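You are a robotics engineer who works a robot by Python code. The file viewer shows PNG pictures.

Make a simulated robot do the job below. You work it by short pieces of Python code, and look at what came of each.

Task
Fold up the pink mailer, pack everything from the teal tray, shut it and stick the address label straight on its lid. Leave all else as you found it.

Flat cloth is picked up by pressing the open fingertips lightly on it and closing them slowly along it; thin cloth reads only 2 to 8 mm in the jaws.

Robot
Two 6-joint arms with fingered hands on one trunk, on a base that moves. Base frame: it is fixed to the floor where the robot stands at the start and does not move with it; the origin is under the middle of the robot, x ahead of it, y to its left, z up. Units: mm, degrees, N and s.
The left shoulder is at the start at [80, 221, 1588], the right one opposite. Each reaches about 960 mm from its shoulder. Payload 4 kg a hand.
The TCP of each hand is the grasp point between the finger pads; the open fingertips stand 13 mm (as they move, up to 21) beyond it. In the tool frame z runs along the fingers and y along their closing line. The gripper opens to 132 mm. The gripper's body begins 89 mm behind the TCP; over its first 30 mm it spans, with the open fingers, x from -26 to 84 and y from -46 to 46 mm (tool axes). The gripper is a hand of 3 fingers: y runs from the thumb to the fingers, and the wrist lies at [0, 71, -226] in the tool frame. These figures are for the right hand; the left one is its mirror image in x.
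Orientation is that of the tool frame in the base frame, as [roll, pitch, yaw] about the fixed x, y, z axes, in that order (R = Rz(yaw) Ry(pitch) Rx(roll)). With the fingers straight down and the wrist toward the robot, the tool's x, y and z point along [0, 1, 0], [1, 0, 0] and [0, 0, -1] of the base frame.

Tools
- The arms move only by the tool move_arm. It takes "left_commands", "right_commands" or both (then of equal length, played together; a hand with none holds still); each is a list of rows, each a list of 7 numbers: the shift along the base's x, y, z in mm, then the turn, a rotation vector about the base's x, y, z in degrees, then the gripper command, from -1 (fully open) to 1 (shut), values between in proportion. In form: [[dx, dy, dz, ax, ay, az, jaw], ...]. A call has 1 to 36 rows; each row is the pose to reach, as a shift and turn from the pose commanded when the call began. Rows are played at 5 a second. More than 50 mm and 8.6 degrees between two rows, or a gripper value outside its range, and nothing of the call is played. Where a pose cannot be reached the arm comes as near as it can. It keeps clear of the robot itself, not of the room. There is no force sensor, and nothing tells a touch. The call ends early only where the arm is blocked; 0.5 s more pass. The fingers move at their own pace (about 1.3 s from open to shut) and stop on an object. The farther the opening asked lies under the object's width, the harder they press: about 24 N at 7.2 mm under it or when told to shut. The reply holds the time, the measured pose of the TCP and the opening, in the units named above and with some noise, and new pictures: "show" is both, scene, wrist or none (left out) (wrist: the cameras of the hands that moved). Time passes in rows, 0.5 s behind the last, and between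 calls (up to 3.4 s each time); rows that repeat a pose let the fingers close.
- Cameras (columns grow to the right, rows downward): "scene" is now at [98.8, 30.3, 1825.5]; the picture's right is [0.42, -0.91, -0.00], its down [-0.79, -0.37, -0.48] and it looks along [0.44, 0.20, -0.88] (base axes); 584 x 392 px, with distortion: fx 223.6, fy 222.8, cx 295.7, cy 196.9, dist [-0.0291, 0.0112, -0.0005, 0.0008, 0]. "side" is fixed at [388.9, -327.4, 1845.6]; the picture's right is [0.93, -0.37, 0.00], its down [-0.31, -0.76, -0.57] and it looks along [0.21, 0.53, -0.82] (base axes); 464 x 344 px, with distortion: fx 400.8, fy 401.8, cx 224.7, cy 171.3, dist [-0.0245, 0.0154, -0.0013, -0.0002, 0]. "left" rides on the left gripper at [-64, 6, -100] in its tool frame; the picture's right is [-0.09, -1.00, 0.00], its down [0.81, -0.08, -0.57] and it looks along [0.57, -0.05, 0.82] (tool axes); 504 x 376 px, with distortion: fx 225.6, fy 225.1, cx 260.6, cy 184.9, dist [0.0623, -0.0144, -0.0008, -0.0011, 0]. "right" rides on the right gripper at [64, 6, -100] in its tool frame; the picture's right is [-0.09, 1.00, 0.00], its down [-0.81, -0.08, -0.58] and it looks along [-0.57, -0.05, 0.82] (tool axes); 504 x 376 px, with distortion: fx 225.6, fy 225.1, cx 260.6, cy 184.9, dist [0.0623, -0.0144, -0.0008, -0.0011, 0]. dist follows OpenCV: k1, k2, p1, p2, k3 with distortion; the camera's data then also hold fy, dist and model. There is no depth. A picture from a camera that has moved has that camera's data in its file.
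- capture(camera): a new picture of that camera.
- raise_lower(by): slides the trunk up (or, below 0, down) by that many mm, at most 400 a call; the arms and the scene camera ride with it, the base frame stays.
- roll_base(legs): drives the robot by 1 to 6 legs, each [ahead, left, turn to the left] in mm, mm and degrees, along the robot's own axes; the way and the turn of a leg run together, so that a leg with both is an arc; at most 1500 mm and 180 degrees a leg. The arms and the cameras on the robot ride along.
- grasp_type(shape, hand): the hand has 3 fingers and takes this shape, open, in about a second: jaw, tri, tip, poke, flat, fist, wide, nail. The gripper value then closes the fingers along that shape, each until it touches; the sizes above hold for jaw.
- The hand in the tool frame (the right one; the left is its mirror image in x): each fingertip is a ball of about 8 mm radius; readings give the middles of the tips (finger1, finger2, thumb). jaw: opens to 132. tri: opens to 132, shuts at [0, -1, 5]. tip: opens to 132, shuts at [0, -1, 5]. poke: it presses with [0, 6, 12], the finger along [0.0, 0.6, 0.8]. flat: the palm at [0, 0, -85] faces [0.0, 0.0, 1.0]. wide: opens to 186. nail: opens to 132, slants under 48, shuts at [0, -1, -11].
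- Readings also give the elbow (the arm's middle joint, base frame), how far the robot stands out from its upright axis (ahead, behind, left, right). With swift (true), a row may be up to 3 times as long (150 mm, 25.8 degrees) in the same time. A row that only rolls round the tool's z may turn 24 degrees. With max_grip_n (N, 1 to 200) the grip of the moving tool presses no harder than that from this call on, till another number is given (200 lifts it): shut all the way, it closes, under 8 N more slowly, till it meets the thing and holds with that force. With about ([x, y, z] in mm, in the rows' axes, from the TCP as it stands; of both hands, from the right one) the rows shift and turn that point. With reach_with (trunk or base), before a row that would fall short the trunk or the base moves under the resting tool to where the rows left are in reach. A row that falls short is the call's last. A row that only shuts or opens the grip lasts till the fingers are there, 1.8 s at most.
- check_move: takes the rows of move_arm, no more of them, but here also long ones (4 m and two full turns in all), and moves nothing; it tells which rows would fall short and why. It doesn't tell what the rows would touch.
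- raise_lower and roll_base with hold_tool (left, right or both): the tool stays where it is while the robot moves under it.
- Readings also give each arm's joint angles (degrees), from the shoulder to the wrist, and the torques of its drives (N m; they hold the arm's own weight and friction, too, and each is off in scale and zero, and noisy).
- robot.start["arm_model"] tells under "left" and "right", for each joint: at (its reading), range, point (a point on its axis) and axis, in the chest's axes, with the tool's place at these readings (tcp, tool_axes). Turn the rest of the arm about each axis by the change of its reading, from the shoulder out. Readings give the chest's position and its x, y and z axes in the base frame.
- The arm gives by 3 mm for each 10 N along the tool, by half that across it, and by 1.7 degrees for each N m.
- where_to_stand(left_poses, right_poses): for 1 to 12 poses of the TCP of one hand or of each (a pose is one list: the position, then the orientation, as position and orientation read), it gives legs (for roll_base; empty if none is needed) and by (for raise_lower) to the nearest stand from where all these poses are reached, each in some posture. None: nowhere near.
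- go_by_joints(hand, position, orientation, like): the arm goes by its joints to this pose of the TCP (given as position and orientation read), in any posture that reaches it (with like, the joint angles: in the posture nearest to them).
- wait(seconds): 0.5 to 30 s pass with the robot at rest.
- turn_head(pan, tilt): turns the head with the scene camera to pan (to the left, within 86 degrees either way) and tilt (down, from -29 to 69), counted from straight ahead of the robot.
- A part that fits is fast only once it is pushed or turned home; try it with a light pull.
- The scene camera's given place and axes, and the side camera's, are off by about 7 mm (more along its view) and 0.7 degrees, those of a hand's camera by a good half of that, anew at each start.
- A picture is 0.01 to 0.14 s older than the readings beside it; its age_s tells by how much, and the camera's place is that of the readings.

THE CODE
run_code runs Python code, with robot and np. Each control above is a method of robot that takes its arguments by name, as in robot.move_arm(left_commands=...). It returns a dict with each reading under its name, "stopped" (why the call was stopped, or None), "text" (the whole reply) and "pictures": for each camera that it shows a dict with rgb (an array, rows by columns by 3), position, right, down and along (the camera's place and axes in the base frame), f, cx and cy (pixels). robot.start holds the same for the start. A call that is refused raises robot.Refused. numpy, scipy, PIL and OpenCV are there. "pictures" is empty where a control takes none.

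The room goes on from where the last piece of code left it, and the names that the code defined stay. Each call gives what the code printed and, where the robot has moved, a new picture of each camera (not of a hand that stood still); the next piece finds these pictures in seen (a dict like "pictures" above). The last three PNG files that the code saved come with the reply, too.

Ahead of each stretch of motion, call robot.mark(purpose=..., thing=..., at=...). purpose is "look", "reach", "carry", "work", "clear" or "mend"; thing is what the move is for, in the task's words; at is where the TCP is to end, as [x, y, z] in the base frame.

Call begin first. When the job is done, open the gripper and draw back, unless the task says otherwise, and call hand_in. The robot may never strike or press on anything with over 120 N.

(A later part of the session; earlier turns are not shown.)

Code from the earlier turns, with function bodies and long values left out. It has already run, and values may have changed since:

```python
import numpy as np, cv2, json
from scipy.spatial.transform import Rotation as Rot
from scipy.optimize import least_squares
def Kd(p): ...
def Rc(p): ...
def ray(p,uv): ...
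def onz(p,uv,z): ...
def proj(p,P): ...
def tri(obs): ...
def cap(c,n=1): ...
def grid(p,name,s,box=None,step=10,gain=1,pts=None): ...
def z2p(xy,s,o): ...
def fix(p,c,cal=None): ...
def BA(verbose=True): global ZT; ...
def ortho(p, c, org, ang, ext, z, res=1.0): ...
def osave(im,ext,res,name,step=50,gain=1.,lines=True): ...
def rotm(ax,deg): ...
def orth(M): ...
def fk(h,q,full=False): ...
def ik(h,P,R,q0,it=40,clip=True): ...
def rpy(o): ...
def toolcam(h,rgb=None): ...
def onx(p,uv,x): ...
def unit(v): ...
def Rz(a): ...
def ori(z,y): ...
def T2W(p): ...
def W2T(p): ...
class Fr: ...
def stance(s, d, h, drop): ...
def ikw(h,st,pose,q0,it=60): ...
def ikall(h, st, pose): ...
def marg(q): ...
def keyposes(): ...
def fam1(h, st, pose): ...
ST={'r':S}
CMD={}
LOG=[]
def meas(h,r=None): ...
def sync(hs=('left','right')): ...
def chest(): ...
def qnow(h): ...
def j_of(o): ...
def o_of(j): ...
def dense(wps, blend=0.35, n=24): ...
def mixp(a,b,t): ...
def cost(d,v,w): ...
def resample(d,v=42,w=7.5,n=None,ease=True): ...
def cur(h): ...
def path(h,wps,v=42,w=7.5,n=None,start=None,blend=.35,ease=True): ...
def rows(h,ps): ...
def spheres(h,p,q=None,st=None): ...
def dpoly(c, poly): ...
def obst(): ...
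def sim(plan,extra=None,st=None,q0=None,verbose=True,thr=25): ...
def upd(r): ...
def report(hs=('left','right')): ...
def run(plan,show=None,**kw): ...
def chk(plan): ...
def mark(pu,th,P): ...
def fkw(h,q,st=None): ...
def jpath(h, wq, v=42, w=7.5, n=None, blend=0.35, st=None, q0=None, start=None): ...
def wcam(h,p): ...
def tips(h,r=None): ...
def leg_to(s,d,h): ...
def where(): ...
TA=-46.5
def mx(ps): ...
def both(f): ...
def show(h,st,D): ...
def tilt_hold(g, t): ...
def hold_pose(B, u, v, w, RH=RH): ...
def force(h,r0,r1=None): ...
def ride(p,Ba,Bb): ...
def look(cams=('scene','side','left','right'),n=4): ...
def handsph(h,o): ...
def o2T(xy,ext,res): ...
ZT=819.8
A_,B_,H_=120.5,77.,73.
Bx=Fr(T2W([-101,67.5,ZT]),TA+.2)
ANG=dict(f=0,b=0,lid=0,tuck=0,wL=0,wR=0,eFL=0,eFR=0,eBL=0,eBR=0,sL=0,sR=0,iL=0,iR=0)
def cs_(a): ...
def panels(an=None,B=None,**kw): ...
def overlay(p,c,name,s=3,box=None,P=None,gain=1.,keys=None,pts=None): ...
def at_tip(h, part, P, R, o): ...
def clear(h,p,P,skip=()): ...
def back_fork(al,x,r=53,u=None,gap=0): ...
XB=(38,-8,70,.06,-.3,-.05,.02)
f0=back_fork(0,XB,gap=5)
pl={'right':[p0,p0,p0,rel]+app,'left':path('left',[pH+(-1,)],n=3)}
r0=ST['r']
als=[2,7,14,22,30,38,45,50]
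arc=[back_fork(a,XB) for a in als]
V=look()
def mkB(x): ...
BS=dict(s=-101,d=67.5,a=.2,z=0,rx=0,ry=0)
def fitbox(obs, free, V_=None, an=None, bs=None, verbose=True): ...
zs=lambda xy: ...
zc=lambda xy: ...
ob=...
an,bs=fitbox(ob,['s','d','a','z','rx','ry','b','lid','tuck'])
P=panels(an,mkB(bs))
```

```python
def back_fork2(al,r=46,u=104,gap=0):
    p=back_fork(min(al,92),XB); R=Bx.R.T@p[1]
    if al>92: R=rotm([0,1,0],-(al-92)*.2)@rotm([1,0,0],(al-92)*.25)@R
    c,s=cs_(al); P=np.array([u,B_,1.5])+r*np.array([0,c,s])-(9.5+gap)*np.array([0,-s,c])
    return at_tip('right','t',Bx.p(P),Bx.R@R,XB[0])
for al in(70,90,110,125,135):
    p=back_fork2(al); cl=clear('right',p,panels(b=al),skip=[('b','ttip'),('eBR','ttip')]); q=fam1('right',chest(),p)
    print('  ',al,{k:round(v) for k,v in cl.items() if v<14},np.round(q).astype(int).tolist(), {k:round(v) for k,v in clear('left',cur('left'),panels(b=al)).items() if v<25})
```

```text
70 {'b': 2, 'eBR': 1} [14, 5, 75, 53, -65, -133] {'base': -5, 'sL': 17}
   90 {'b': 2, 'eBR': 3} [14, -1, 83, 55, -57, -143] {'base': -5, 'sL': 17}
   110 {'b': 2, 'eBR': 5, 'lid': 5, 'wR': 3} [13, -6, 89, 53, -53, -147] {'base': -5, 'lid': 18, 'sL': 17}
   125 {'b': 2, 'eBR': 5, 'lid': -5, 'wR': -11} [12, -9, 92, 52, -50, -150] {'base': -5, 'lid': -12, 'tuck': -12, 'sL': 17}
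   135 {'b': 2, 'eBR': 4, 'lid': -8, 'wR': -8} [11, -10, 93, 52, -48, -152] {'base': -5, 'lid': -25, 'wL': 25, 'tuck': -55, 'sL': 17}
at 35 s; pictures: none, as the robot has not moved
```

```python
def back_fork2(al,r=46,u=104,gap=0,K=(.7,.3,.5)):
    p=back_fork(min(al,92),XB); R=Bx.R.T@p[1]; o=XB[0]
    if al>92: R=rotm([0,1,0],-(al-92)*K[1])@rotm([1,0,0],(al-92)*K[0])@R; o+=K[2]*(al-92)
    c,s=cs_(al); P=np.array([u,B_,1.5])+r*np.array([0,c,s])-(9.5+gap)*np.array([0,-s,c])
    return at_tip('right','t',Bx.p(P),Bx.R@R,o)
for K in[(.6,.2,.6),(.7,.3,.5),(.8,.3,.3),(.6,.1,.9)]:
  print(K)
  for al in(110,125,140):
    p=back_fork2(al,K=K); cl=clear('right',p,panels(b=al),skip=[('b','ttip'),('eBR','ttip')]); q=fam1('right',chest(),p)
    print('  ',al,{k:round(v) for k,v in cl.items() if v<14},np.round(q).astype(int).tolist())
for t in(40,50,60):
    p=hold_pose(Bx,-20,-20,-1.5,tilt_hold(-1,t))+(-1,)
    print(t,np.round(fam1('left',chest(),p)),np.round(fk('left',fam1('left',chest(),p),True)[2][2]),[{k:round(v) for k,v in clear('left',p,panels(b=al)).items() if v<15 and k!='base'} for al in(120,130,140)])
```

```text
(0.6, 0.2, 0.6)
   110 {'b': 2, 'eBR': 4, 'wR': 14, 'iR': 14} [13, -8, 90, 59, -49, -155]
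   125 {'b': 2, 'eBR': 4, 'wR': 3, 'tR': 14, 'iR': 7} [12, -12, 92, 65, -44, -168]
   140 {'b': 2, 'eBR': 4, 'lid': 13, 'wR': -8, 'tR': 8, 'iR': -3} [11, -15, 92, 75, -40, 175]
(0.7, 0.3, 0.5)
   110 {'b': 2, 'eBR': 5} [12, -8, 90, 58, -48, -156]
   125 {'b': 2, 'eBR': 5, 'wR': 3, 'iR': 9} [11, -13, 93, 64, -42, -171]
   140 {'b': 2, 'eBR': 5, 'wR': -9, 'tR': 14, 'iR': 1} [10, -16, 93, 74, -37, 170]
(0.8, 0.3, 0.3)
   110 {'b': 2, 'eBR': 5, 'iR': 12} [12, -8, 90, 60, -47, -159]
   125 {'b': 2, 'eBR': 5, 'wR': 6, 'iR': 5} [11, -12, 91, 69, -41, -178]
   140 {'base': 12, 'b': 2, 'eBR': 5, 'wR': -4, 'tR': 12, 'iR': -3} [11, -15, 91, 82, -38, 159]
(0.6, 0.1, 0.9)
   110 {'b': 1, 'eBR': 3, 'iR': 11} [13, -8, 89, 62, -49, -157]
   125 {'b': 1, 'eBR': 3, 'wR': 9, 'tR': 9, 'iR': 2} [13, -12, 90, 70, -45, -171]
   140 {'b': 1, 'eBR': 2, 'wR': 1, 'sR': 9, 'tR': 1, 'iR': -12} [13, -15, 89, 83, -42, 170]
40 [-22. -15. 102.  41. -51.  69.] [  17.  244. -371.] [{'lid': 9}, {'lid': -15, 'tuck': 2}, {'lid': -19, 'tuck': -42}]
50 [-23. -19. 100.  48. -40.  55.] [  -1.  253. -367.] [{}, {'lid': -3}, {'lid': -1, 'tuck': -9}]
60 [-24. -20.  96.  64. -30.  33.] [ -11.  259. -364.] [{}, {}, {'lid': -16, 'tuck': 5}]
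at 35 s; pictures: none, as the robot has not moved
```

```python
KB=(.6,.2,.7)
r0=ST['r']
arc=[back_fork2(a,r=r_,u=u_,K=KB) for a,r_,u_ in((55,51,106),(62,49,105),(70,47,104),(79,46,104),(88,46,104),(97,46,104),(105,46,104),(110,46,104))]; print(mx([cur('right')]+arc))
run({'right':arc}); report(['left'])
print(Bx.inv(tips('right')),Bx.inv(tips('left')),force('left',r0))
V=look(); ANG['b']=110
overlay(V['right'],'right','a.png',2.5); overlay(V['scene'],'scene','b.png',7,(265,140,425,290)); overlay(V['side'],'side','c.png',4,(180,170,464,344))
```

```text
(10, np.float64(6.2))
right T [  2.1 107.3 885.3] err [-0.6 -0.3  1.8] rot 0.5 open 51.0 q [  13.   -9.   91.   59.  -49. -155.]
left T [-120.6   45.9  837.1] err [-0.9 -1.3  3.9] rot 0.3 open 130.2 q [-21. -12. 104.  38. -63.  79.]
[[ 96.3   4.4  67.6]
 [ 90.2  15.2  88.2]
 [105.2  70.9  50.2]] [[-93.5  -8.6  22.2]
 [-94.3 -29.5  10. ]
 [ 55.  -20.1  10.4]] (array([-0.4, -3.3, 12.9]), array([-0.1,  3.6,  5.3,  0.8,  0.7, -0.2]))
at 37 s; pictures: scene, right, left, side, a.png, b.png, c.png
```

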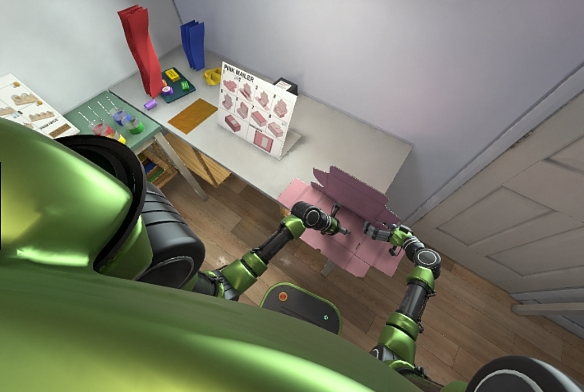

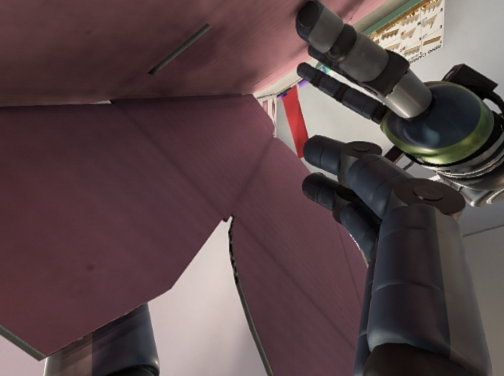

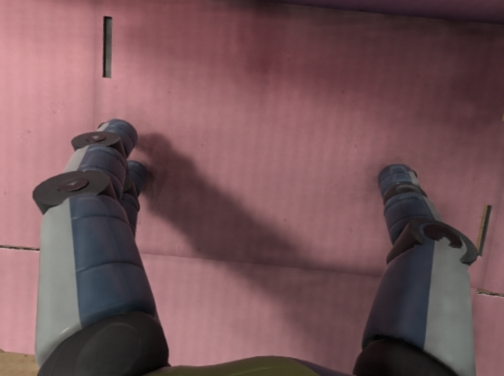

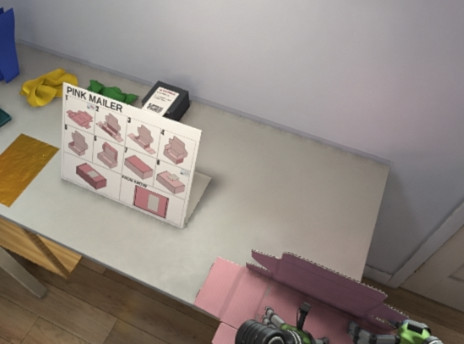

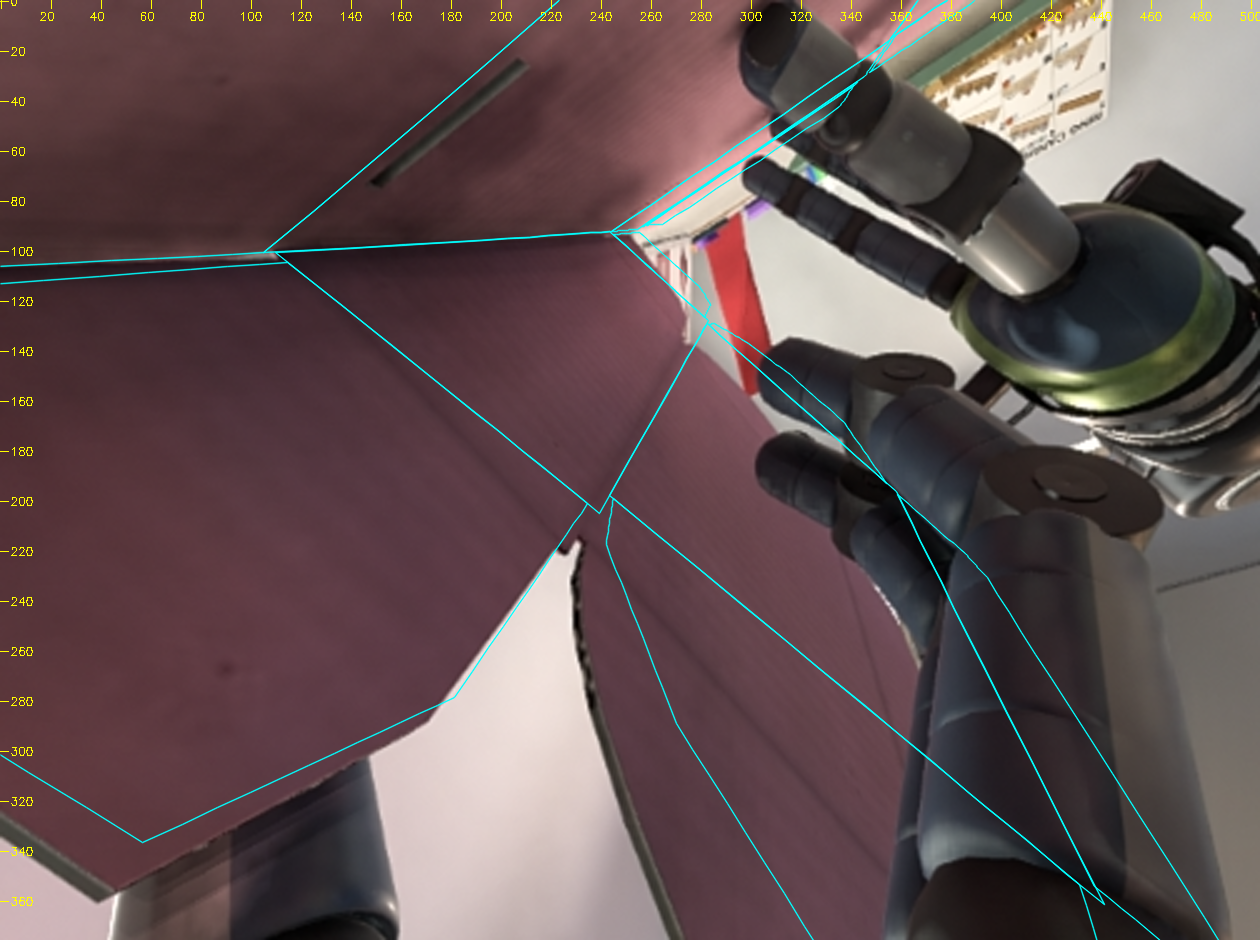

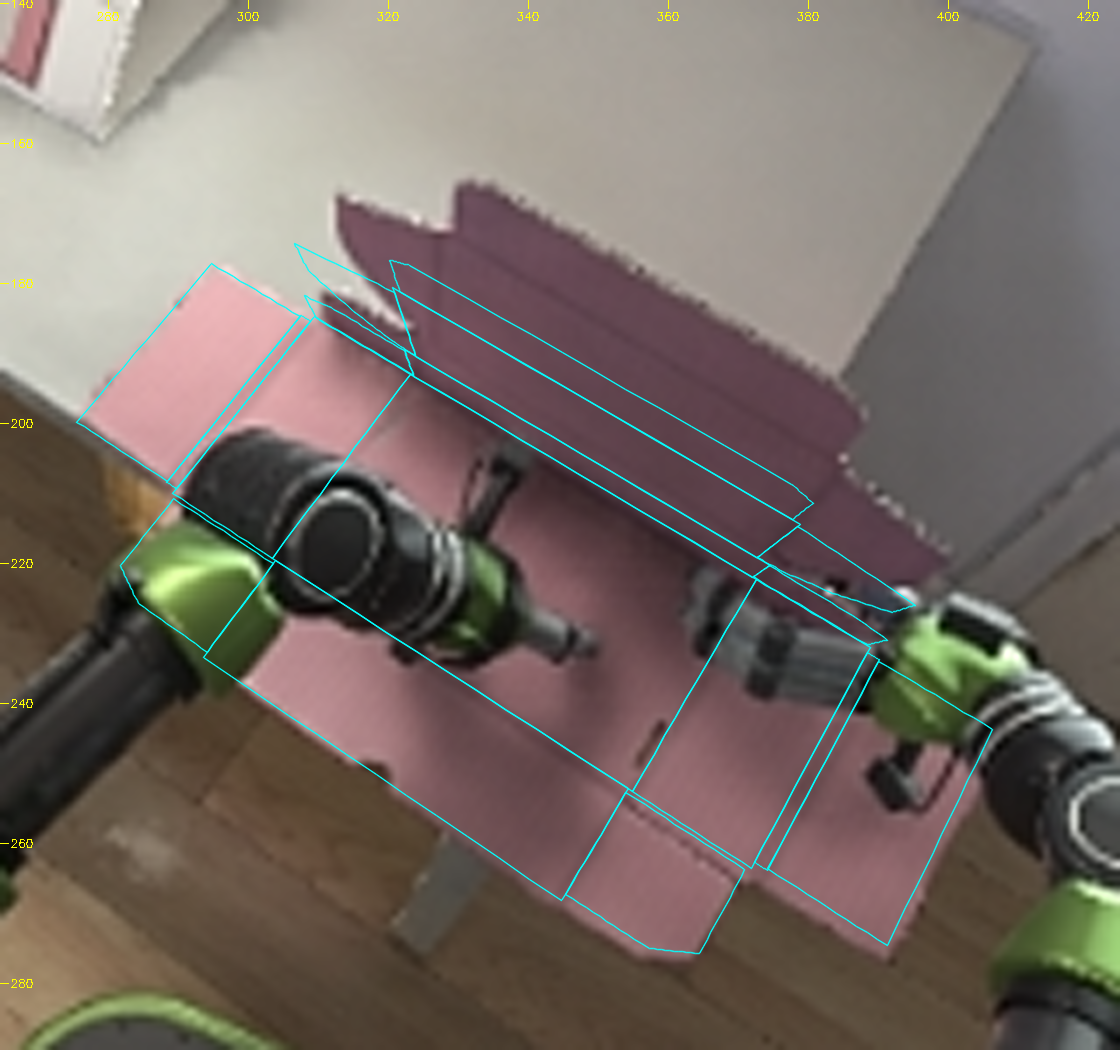

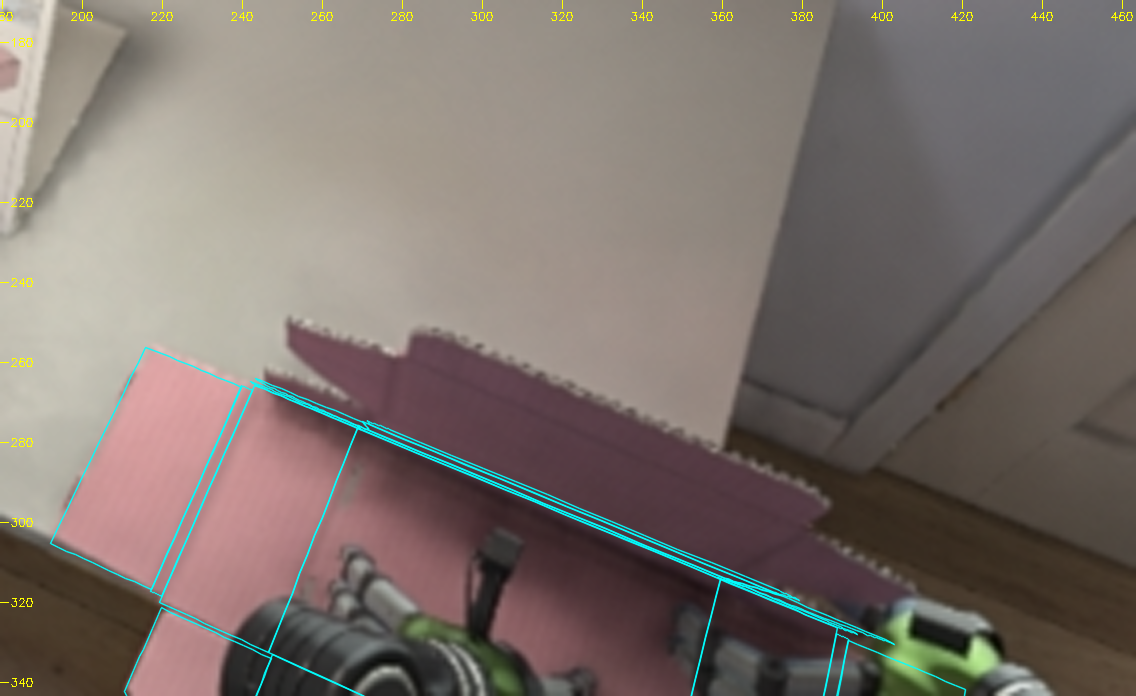

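```python
ob=[('right','base',2,(109,101)),('right','lid',1,(231,215)),('right','lid',0,(274,137)),('side','wL',4,zs((288,317))),('side','lid',3,zs((407,357))),('side','lid',2,zs((808,525))),('side','iL',2,zs((147,345))),('side','tuck',(3,4),zs((620,408))),
('scene','iR',2,zc((993,738))),('scene','iR',3,zc((888,960))),('scene','f',2,zc((558,905))),('scene','wL',4,zc((337,195))),('scene','wR',4,zc((950,552))),('scene','base',1,zc((630,798))),('left','base',(0,1),(250,260)),('left','base',(2,3),(350,12)),('scene','iL',3,zc((75,420)))]
an,bs=fitbox(ob,['s','d','a','b','lid'])
ANG.update(an); BS.update(bs); Bx_old=Bx
print(mkB(BS).inv(tips('right')))
```

```text
{'s': '-99.0±1.2', 'd': '65.2±1.2', 'a': '-0.7±0.4', 'b': '98.0±1.6', 'lid': '2.1±2.3'} rms 0.45 max 1.4
[[ 94.2   8.1  67.6]
 [ 87.9  18.8  88.2]
 [102.   74.7  50.2]]
at 37 s; pictures: none, as the robot has not moved
```

```python
Bx=mkB(BS)
def bf(al,**k): return back_fork2(al+4.5,r=48,u=102,K=KB,**k)
print(Bx.inv(bf(99)[0]),Bx.inv(CMD['right'][0]))
arc=[bf(a) for a in(105,110,112,112)]
sim({'right':arc},extra=panels(b=112),thr=10); print(clear('left',cur('left'),panels(b=112))['lid'])
run({'right':arc}); V1=look(('side','right','scene'),2)
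back=[bf(a) for a in(106,98,90,82,76)]
mark('clear','pink mailer back wall',back[-1][0]); run({'right':back})
V=look(); ANG['b']=90; ANG['lid']=0
overlay(V['right'],'right','a.png',2.5); overlay(V1['side'],'side','b.png',4,(180,170,464,344),P=panels(b=112)); overlay(V['side'],'side','c.png',4,(180,170,464,344))
```

```text
[102.1  48.   67. ] [100.8  43.9  63.7]
right 4 rows; ik err 0.0 margin [ 94.  55.  55. 103.  66.  13.] min|q6| 46 maxstep 4 end [  12.  -11.   92.   61.  -46. -159.]
    b/tlink -1@2, b/ttip -2@2, eBR/tlink 2@2, eBR/ttip 9@2, wR/flink 8@0
    hand-hand (46, 3, 'tlink', 'ftip')
7.322481491462007
right T [  2.   94.1 884.5] err [-0.8 -0.4  1.6] rot 0.3 open 56.6 q [  12.  -12.   93.   61.  -46. -160.]
right T [  6.1 137.2 889.6] err [-1.3 -1.5  2.5] rot 0.4 open 39.5 q [  14.   -0.   82.   53.  -61. -137.]
at 40 s; pictures: scene, right, side, a.png, b.png, c.png
```

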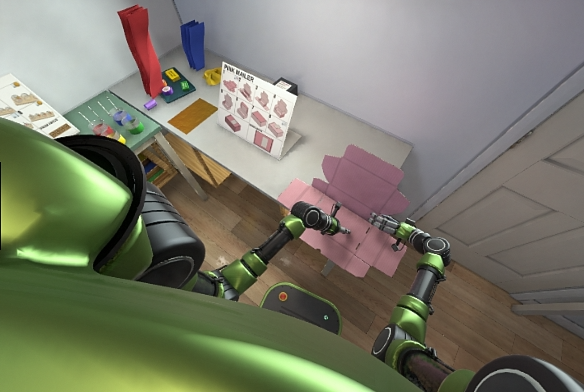

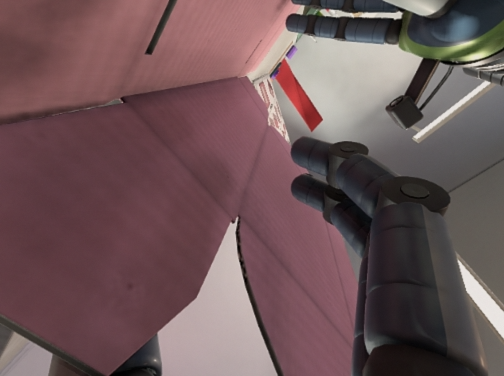

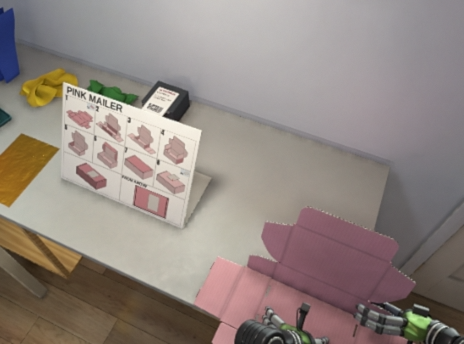

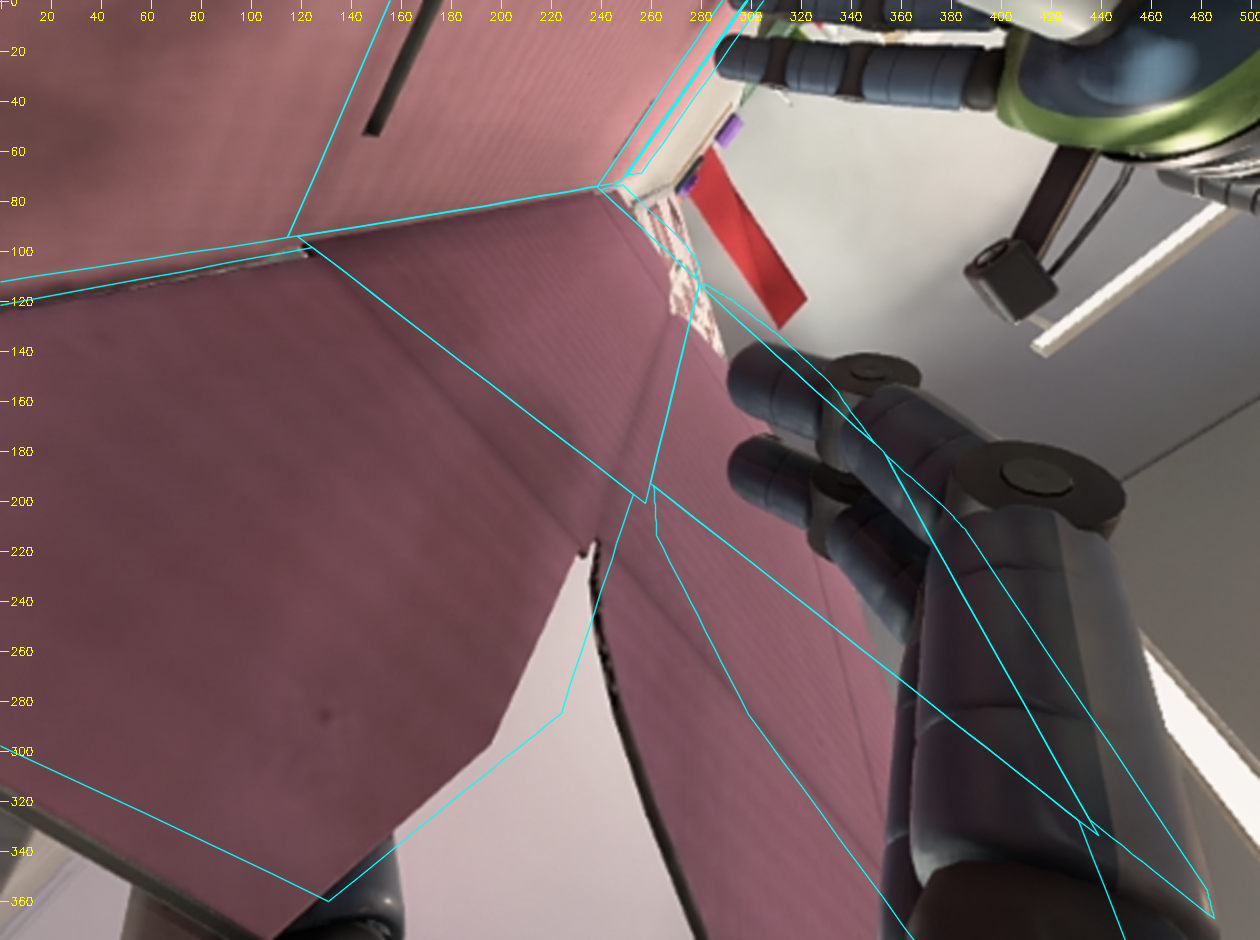

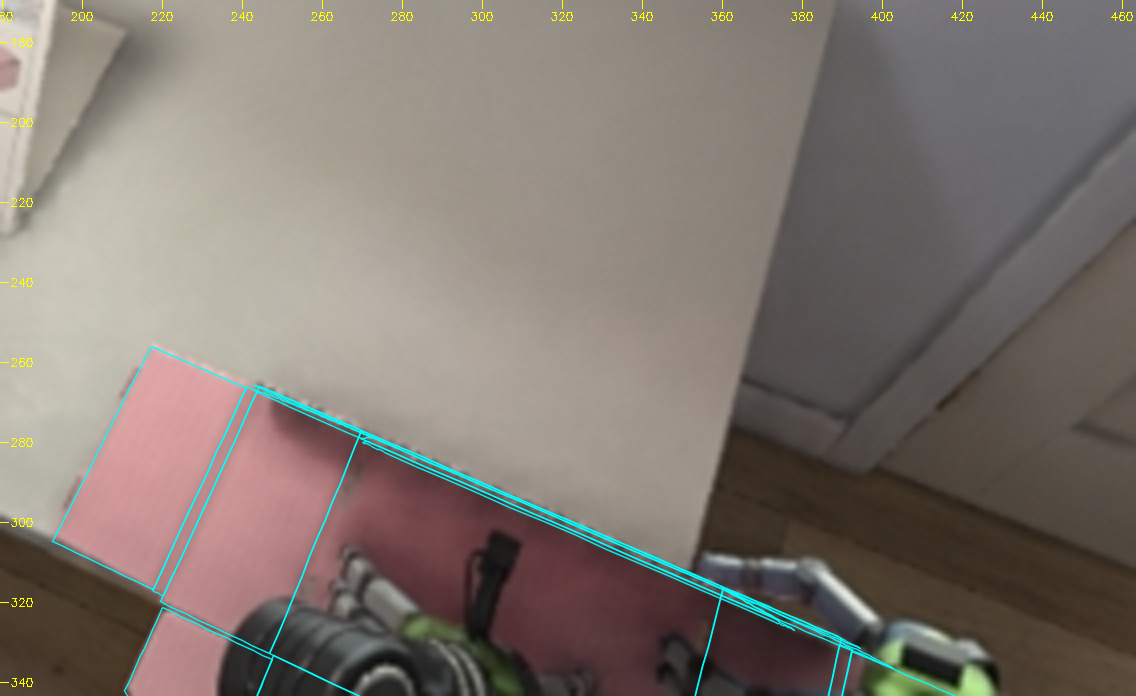

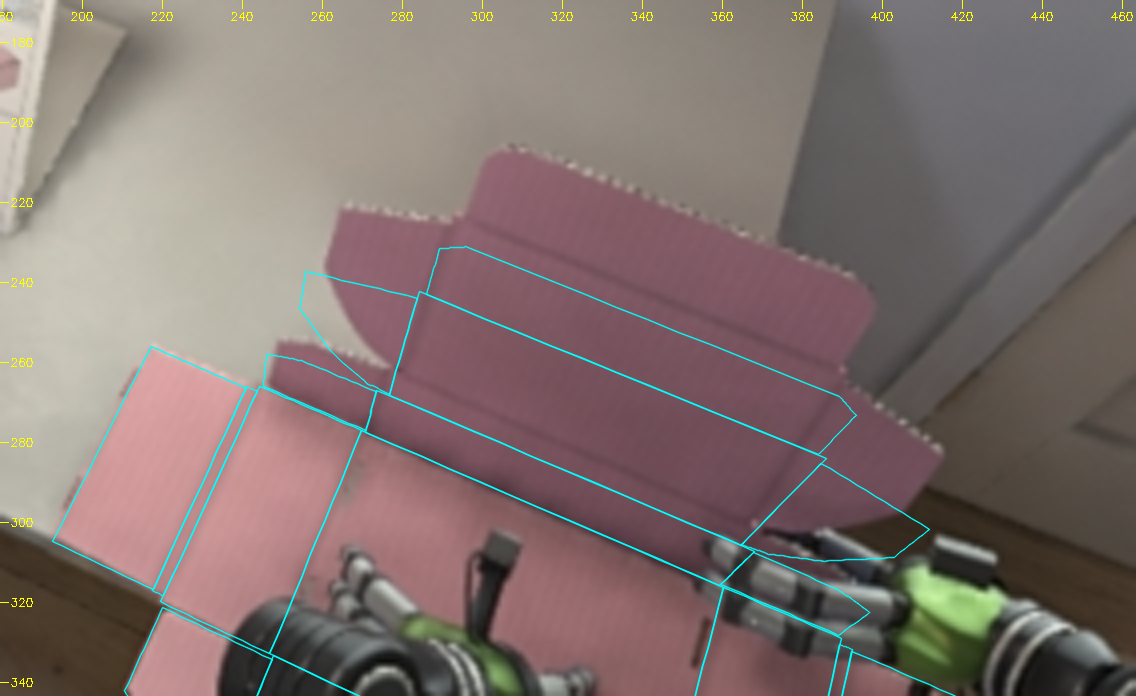

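```python
def fitback(pts):
    return fitbox([('side','wL',4,zs(pts[0])),('side','wR',4,zs(pts[1])),('side','tuck',(3,4),zs(pts[2]))],['b'])
fitback([(343,204),(943,450),(680,208)])
back=[bf(a) for a in(70,62,55,50)]
run({'right':back}); V=look()
overlay(V['right'],'right','a.png',2.5,P=panels(b=55)); overlay(V['side'],'side','c.png',4,(180,170,464,344),P=panels(b=55))
```

```text
{'b': '-10.9±1.4'} rms 5.87 max 14.2
right T [  7.7 161.5 880.8] err [-1.7 -2.   1.3] rot 0.2 open 38.4 q [  15.    8.   70.   52.  -69. -125.]
at 42 s; pictures: scene, right, side, a.png, c.png
```

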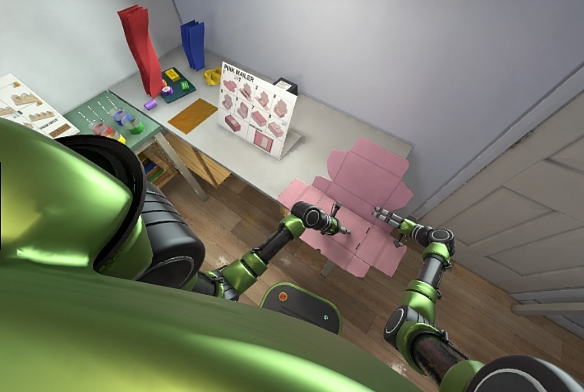

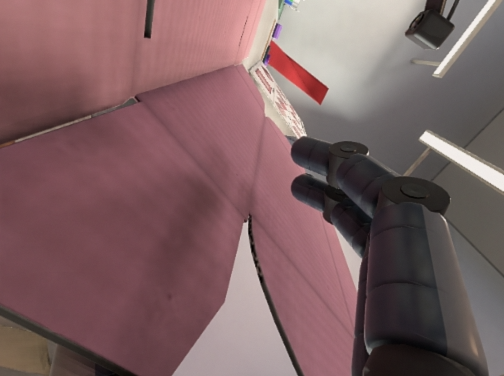

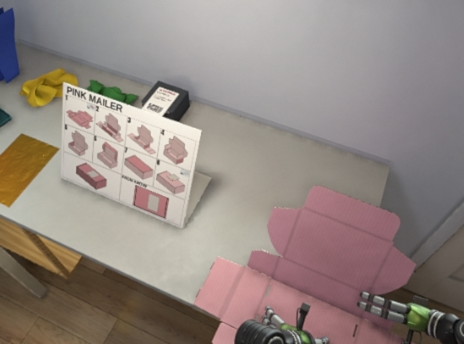

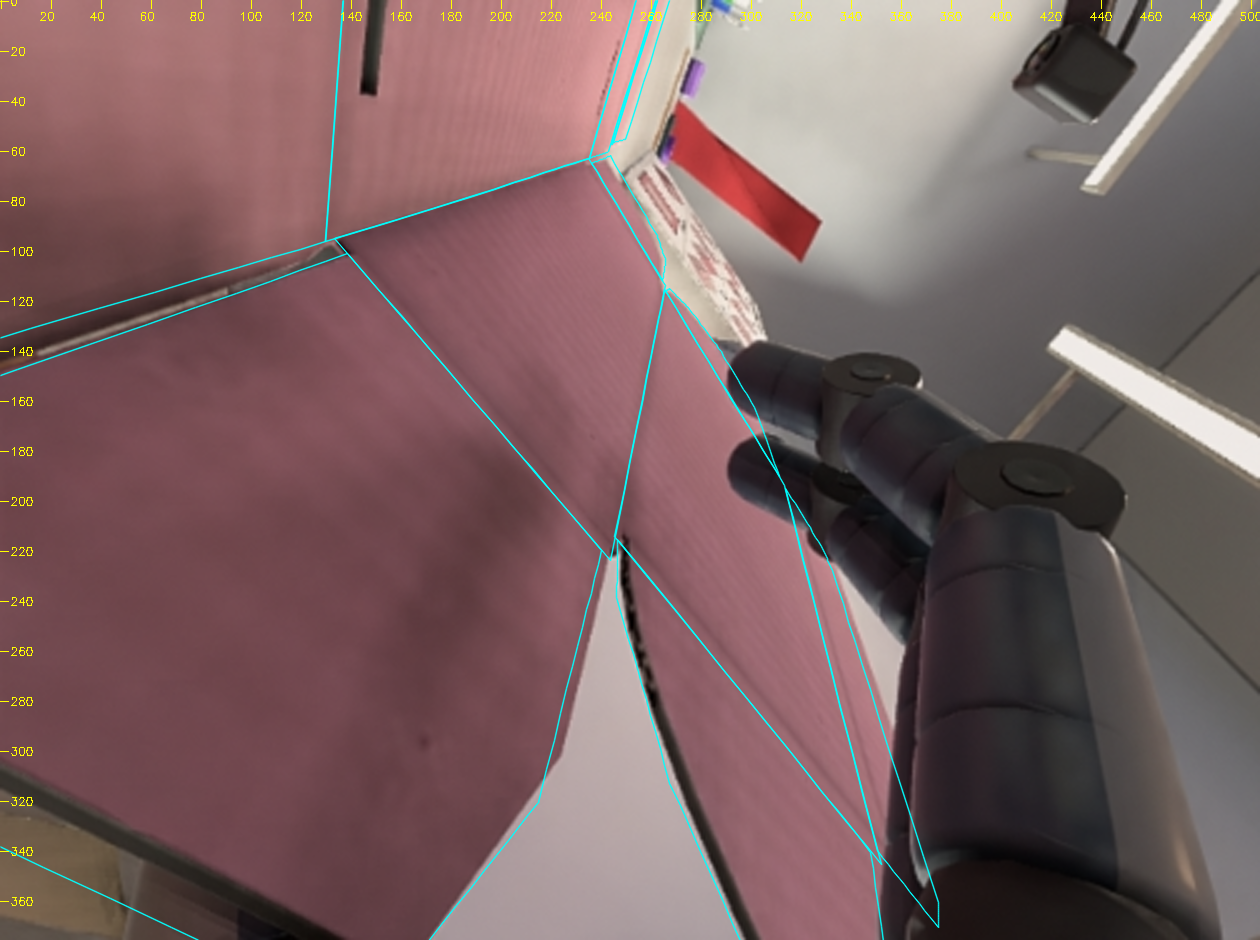

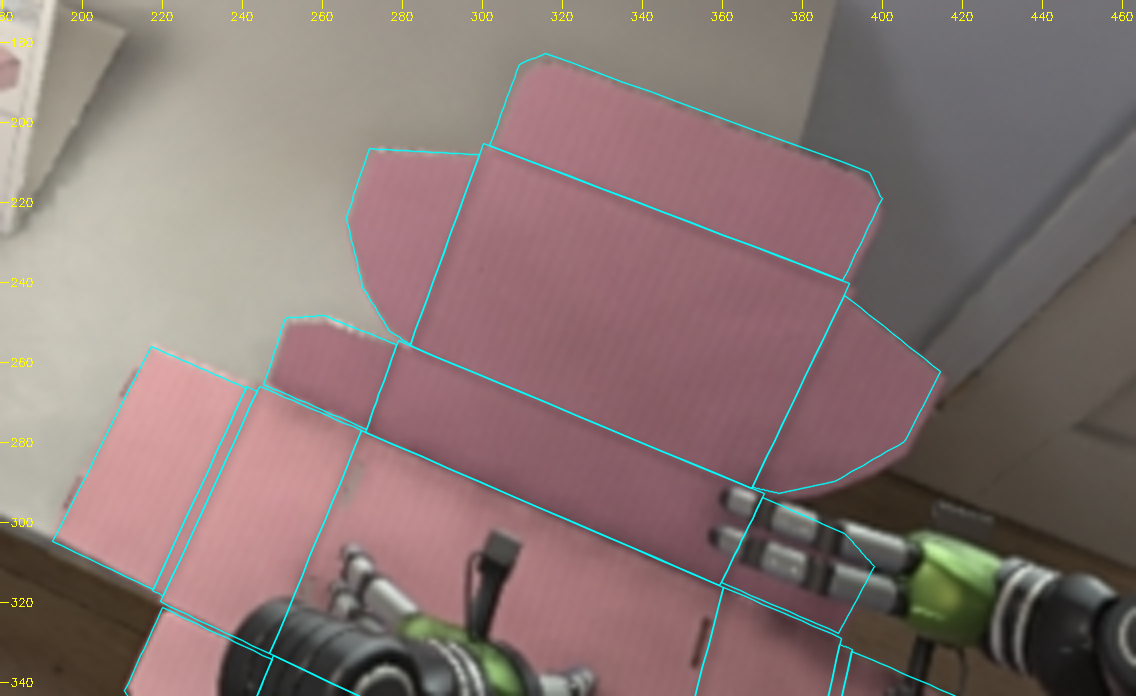

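```python
ANG['b']=56;ANG['lid']=0
ob=[('right','base',2,(131,97)),('right','lid',1,(249,214)),('right','lid',0,(265,117)),('side','wL',4,zs((370,150))),('side','wR',4,zs((944,376))),('side','lid',3,zs((484,146))),('side','lid',2,zs((852,286))),('side','iL',2,zs((150,345))),('side','base',3,zs((361,430))),('side','base',2,zs((721,587)))]
an,bs=fitbox(ob,['s','d','a','b','lid'])
P=panels(an,mkB(bs)); t=tips('right')[2]; print(mkB(bs).inv(t),dpoly(t[None],P['b']))
for r_ in LOG[-4:]: print(r_['right_fingertips'],r_['right_opening'],r_['right_joint torques'])
```

```text
{'s': '-99.7±1.7', 'd': '66.2±1.5', 'a': '-1.1±0.4', 'b': '55.8±1.6', 'lid': '0.8±2.9'} rms 0.22 max 0.6
[104.8 109.7  36.6] [7.4]
[[12.4, 33.3, 4.4], [-11.7, 33.3, 5.3], [-0.4, -34.8, 3.8]] 51.0 [-3.05, 3.06, 1.69, 6.88, 0.75, -1.12, 0.0]
[[11.7, 36.0, 5.2], [-12.0, 35.1, 5.5], [0.8, -37.8, 3.9]] 56.6 [-2.98, 3.45, 1.87, 7.41, 0.9, -1.08, 0.15]
[[12.6, 26.8, 5.6], [-12.0, 26.5, 5.4], [0.7, -32.9, 4.7]] 39.5 [-2.73, 12.02, 2.04, 7.23, 0.78, -0.49, 0.18]
[[12.6, 26.8, 5.6], [-12.0, 26.5, 5.4], [0.1, -27.3, 2.5]] 38.4 [-2.25, 16.27, 1.93, 7.74, 0.66, -0.41, 0.17]
at 42 s; pictures: none, as the robot has not moved
```

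```python
from scipy.optimize import minimize
ANG.update(an); BS.update(bs); BS.update(s=-99.3,d=65.6,a=-.9); Bx=mkB(BS); ANG['lid']=0
R0=Bx.R.T@CMD['right'][1]
def thumbP(al,r,u): c,s=cs_(al); return Bx.p(np.array([u,B_,1.5])+r*np.array([0,c,s])-7*np.array([0,-s,c]))
KN=[55,85,115,148]
def ofpose(al,x,r=None):
    rv=np.vstack([np.zeros(3),x[:9].reshape(3,3)]); os_=np.r_[38,np.clip(x[9:12],30,132)]
    v=np.array([np.interp(al,KN,rv[:,i]) for i in range(3)]); R=Rot.from_rotvec(np.radians(v)).as_matrix()@R0
    return at_tip('right','t',thumbP(al,r or np.interp(al,[55,100,148],[48,52,52]),np.interp(al,[55,100],[104,95])),Bx.R@R,np.interp(al,KN,os_))
ALS=[65,75,85,95,105,115,126,137,148]; PAN={a:{k:v for k,v in panels(b=a).items() if k in('b','eBR','lid','wR','sR','tR','iR','base','tuck')} for a in ALS}
st=chest()
def evalx(x,pr=False):
    q=qnow('right'); c=0
    for a in ALS:
        p=ofpose(a,x); q,e=ik('right',st[1].T@(p[0]-st[0]),st[1].T@p[1],q,12,clip=False)
        cs,r,nm=spheres('right',p); tipm=np.array([n_=='ttip' for n_ in nm]); cl={}
        near=np.linalg.norm(cs-cs[tipm][0],axis=1)<20
        for k,poly in PAN[a].items():
            d=dpoly(cs,poly)-r-1.5
            if k in('b','eBR'):
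                n=Bx.R@np.array([0,-cs_(a)[1],cs_(a)[0]]); d=np.where(near,99,d)+(5 if k=='b' else 4)
            cl[k]=d.min()
        c+=sum(max(0,12-v)**2 for v in cl.values())+max(0,10-marg(q))**2+e*e+max(0,25-abs(q[4]))**2
        if pr: print(a,{k:round(v) for k,v in cl.items() if v<16},np.round(q),round(o_of(p[2])))
    return c+.002*np.sum(np.diff(np.vstack([np.zeros(3),x[:9].reshape(3,3)]),axis=0)**2)
def guess(gam,p,rho):
    D=np.array([-np.cos(np.radians(p)),0,-np.sin(np.radians(p))]); up_=np.array([-np.sin(np.radians(p)),0,np.cos(np.radians(p))]); F=up_*np.cos(np.radians(rho))+np.array([0,-1,0])*np.sin(np.radians(rho))
    c,s=cs_(gam); R=ori(D*c+F*s,F*c-D*s); return np.degrees(Rot.from_matrix(R@R0.T).as_rotvec())
x0=np.r_[guess(20,12,50),guess(42,22,62),guess(50,30,70),80,125,132]
print(evalx(x0,True))
o=minimize(evalx,x0,method='Powell',options=dict(maxfev=900,xtol=.5,ftol=.01)); XO=o.x; print(o.fun,XO); evalx(XO,True)
```

```text
65 {'b': 14, 'eBR': 4, 'lid': 16} [  16.    8.   70.   57.  -70. -135.] 52
75 {'b': 12, 'eBR': 5, 'lid': 15} [  17.    8.   69.   63.  -72. -145.] 66
85 {'b': 11, 'eBR': 7, 'lid': 14, 'iR': 13} [  18.    8.   67.   69.  -74. -155.] 80
95 {'b': 11, 'eBR': 10, 'lid': 13} [  18.   10.   65.   69.  -80. -159.] 95
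105 {'b': 12, 'eBR': 11, 'lid': 13, 'wR': 10} [  18.   12.   62.   68.  -85. -164.] 110
115 {'b': 13, 'eBR': 12, 'lid': 13, 'wR': 5} [  18.   15.   58.   68.  -91. -170.] 125
126 {'b': 14, 'eBR': 13, 'lid': 13, 'wR': -8} [  17.   15.   59.   65.  -92. -171.] 127
137 {'b': 15, 'eBR': 14, 'lid': 13, 'wR': -4} [  17.   15.   59.   63.  -94. -173.] 130
148 {'b': 15, 'eBR': 14, 'lid': 13, 'wR': 14, 'iR': 15} [  16.   16.   59.   61.  -95. -175.] 132
1272.3362861876285
675.2351133098357 [ 20.   -2.8  23.9  31.3  13.1  26.4  24.2  10.4  33.6  82.8 147.6 132. ]
65 {'b': 14, 'eBR': 9, 'lid': 16} [  15.    9.   71.   52.  -73. -134.] 53
75 {'b': 13, 'eBR': 12, 'lid': 15} [  15.    9.   73.   53.  -76. -142.] 68
85 {'b': 13, 'eBR': 12, 'lid': 14, 'wR': 11} [  14.    9.   75.   53.  -79. -151.] 83
95 {'b': 12, 'eBR': 11, 'lid': 13, 'wR': 11} [  16.    8.   74.   60.  -80. -157.] 99
105 {'b': 10, 'eBR': 9, 'lid': 12, 'wR': 14} [  18.    7.   72.   66.  -82. -164.] 116
115 {'b': 9, 'eBR': 8, 'lid': 12, 'wR': 14, 'iR': 12} [  19.    7.   69.   72.  -84. -171.] 132
126 {'b': 10, 'eBR': 9, 'lid': 13, 'wR': -1, 'iR': 14} [  19.    7.   69.   69.  -86. -169.] 132
137 {'b': 11, 'eBR': 10, 'lid': 13, 'wR': -3, 'iR': 14} [  18.    7.   69.   66.  -88. -168.] 132
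148 {'b': 12, 'eBR': 11, 'lid': 13, 'wR': 8, 'iR': 13} [  18.    8.   68.   64.  -89. -167.] 132
at 42 s; pictures: none, as the robot has not moved
```

```python
def Rg(gam,p,rho,yaw=0):
    D=np.array([-np.cos(np.radians(p)),0,-np.sin(np.radians(p))]); up_=np.array([-np.sin(np.radians(p)),0,np.cos(np.radians(p))]); F=up_*np.cos(np.radians(rho))+np.array([0,-1,0])*np.sin(np.radians(rho))
    c,s=cs_(gam); return Rz(yaw)@ori(D*c+F*s,F*c-D*s)
res=[]
for gam in(45,55,65,75):
  for p_ in(15,25,35):
    for rho in(40,55,70):
      for yaw in(-20,-10,0):
        R=Rg(gam,p_,rho,yaw); m=99; q=np.array([18,10,65,65,-88,-165.]); mm=99
        for a in(105,115,126,137,148):
            p=at_tip('right','t',thumbP(a,52,100),Bx.R@R,132); q,e=ik('right',st[1].T@(p[0]-st[0]),st[1].T@p[1],q,15,clip=False); mm=min(mm,marg(q) if e<1 else -99)
            cs,r,nm=spheres('right',p); near=np.linalg.norm(cs-cs[nm.index('ttip')],axis=1)<20
            for k,poly in PAN[a].items():
                d=dpoly(cs,poly)-r-1.5
                if k in('b','eBR'): d=np.where(near,99,d)+5
                m=min(m,d.min())
        res.append((round(min(m,mm),1),round(m),round(mm),gam,p_,rho,yaw))
for r_ in sorted(res)[::-1][:10]: print(r_)
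```

```text
(np.float64(-1.4), -1, 24, 65, 35, 40, -20)
(np.float64(-2.2), -2, 6, 55, 25, 40, 0)
(-2.6, 2, -3, 65, 35, 70, -10)
(np.float64(-3.0), -3, -2, 55, 35, 70, 0)
(np.float64(-3.1), -3, 8, 45, 25, 55, 0)
(np.float64(-4.0), -4, 21, 45, 25, 40, 0)
(np.float64(-4.5), -4, 32, 55, 35, 40, -20)
(-5.0, -3, -5, 45, 25, 70, 0)
(-5.5, -4, -6, 55, 25, 70, -10)
(np.float64(-5.6), -6, 21, 55, 25, 40, -20)
at 42 s; pictures: none, as the robot has not moved
```

```python
run({'right':[bf(a) for a in(44,39)]}); Vb=V; V=look()
print(ST['r']['right_fingertips'])
overlay(V['right'],'right','a.png',2.5,P=panels(b=56)); overlay(V['side'],'side','c.png',4,(180,170,464,344),P=panels(b=56))
```

```text
right T [  7.5 170.6 873.4] err [-2.1 -1.2  0.1] rot 0.3 open 37.4 q [  15.   11.   65.   52.  -71. -120.]
[[12.6, 26.8, 5.6], [-12.0, 26.5, 5.4], [-0.4, -28.0, 3.6]]
at 43 s; pictures: scene, right, side, a.png, c.png
```

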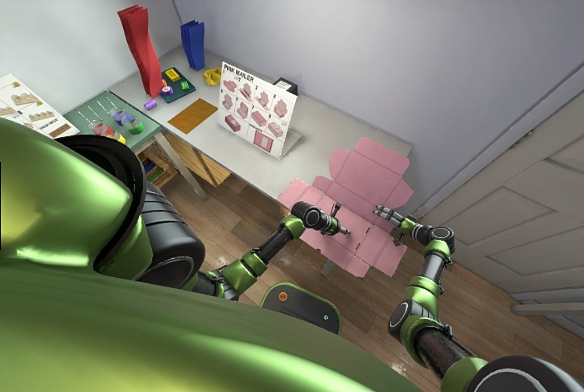

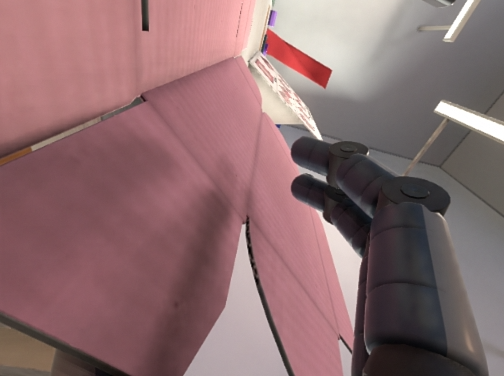

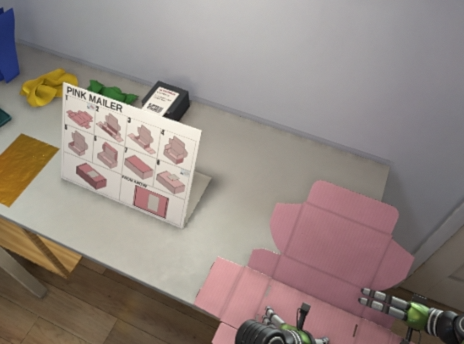

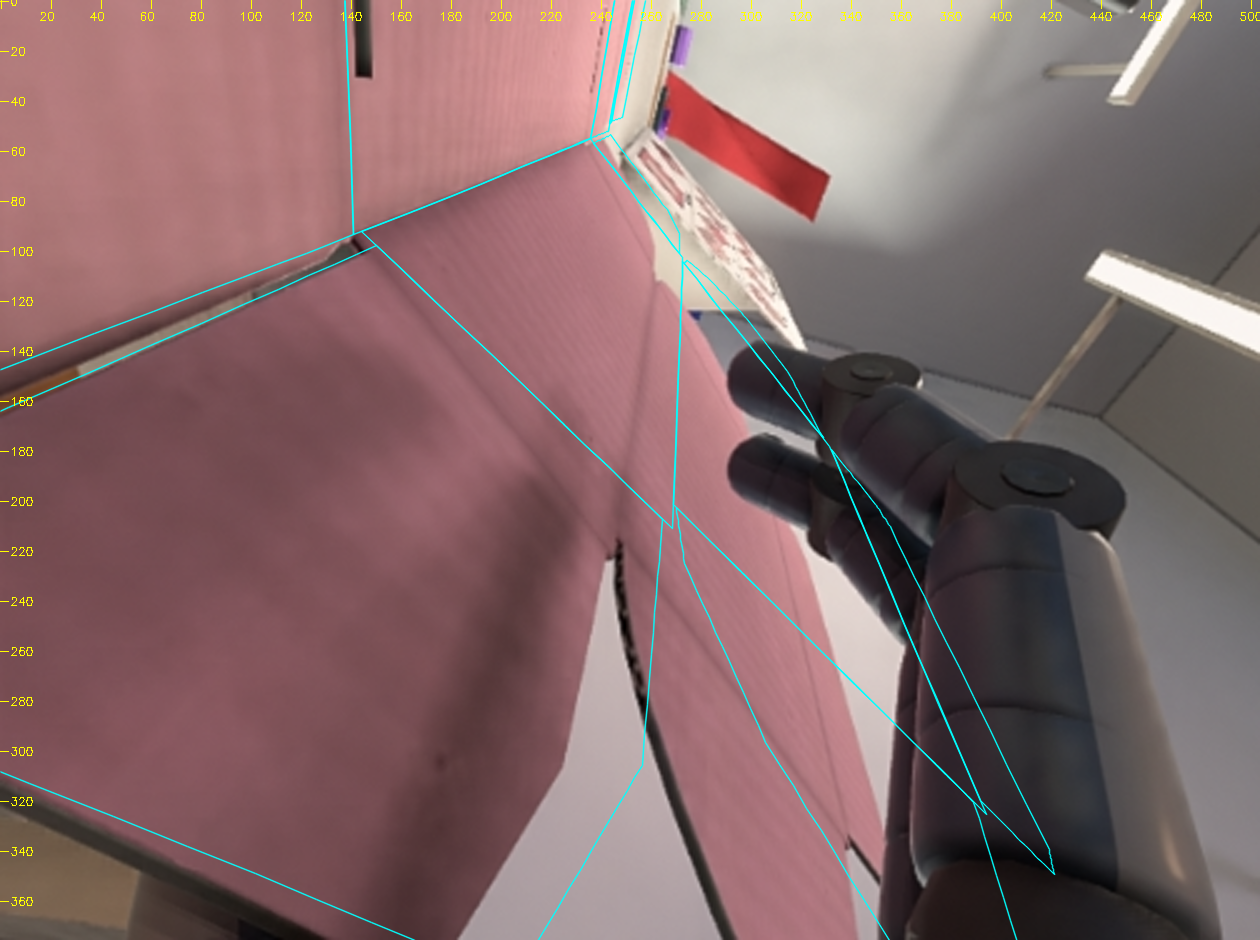

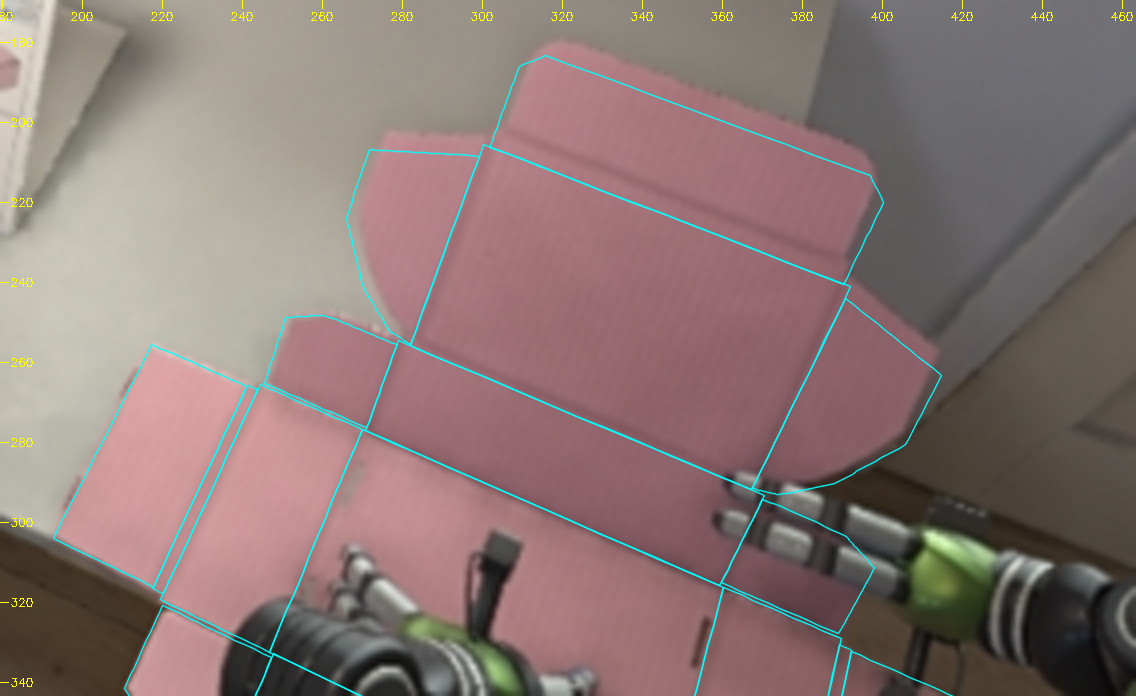

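```python
def bf3(al): return back_fork2(al+4.5,r=48,u=float(np.interp(al,[10,25],[110,102])),K=KB)
run({'right':[bf3(a) for a in(32,24,17,14)]}); Vc=V; V=look()
print(ST['r']['right_fingertips'],Bx.inv(tips('right')))
overlay(V['right'],'right','a.png',2.5,P=panels(b=30)); overlay(V['side'],'side','c.png',4,(180,170,464,344),P=panels(b=30))
```

```text
right T [ 14.4 183.9 856. ] err [-2.6 -2.3  1.1] rot 0.3 open 38.1 q [  16.   17.   52.   50.  -76. -110.]
[[12.6, 26.8, 5.6], [-12.0, 26.5, 5.4], [-0.4, -28.0, 3.6]] [[105.1 105.8  61.9]
 [105.7 130.4  63.3]
 [109.1 122.5   8.2]]
at 44 s; pictures: scene, right, side, a.png, c.png
```

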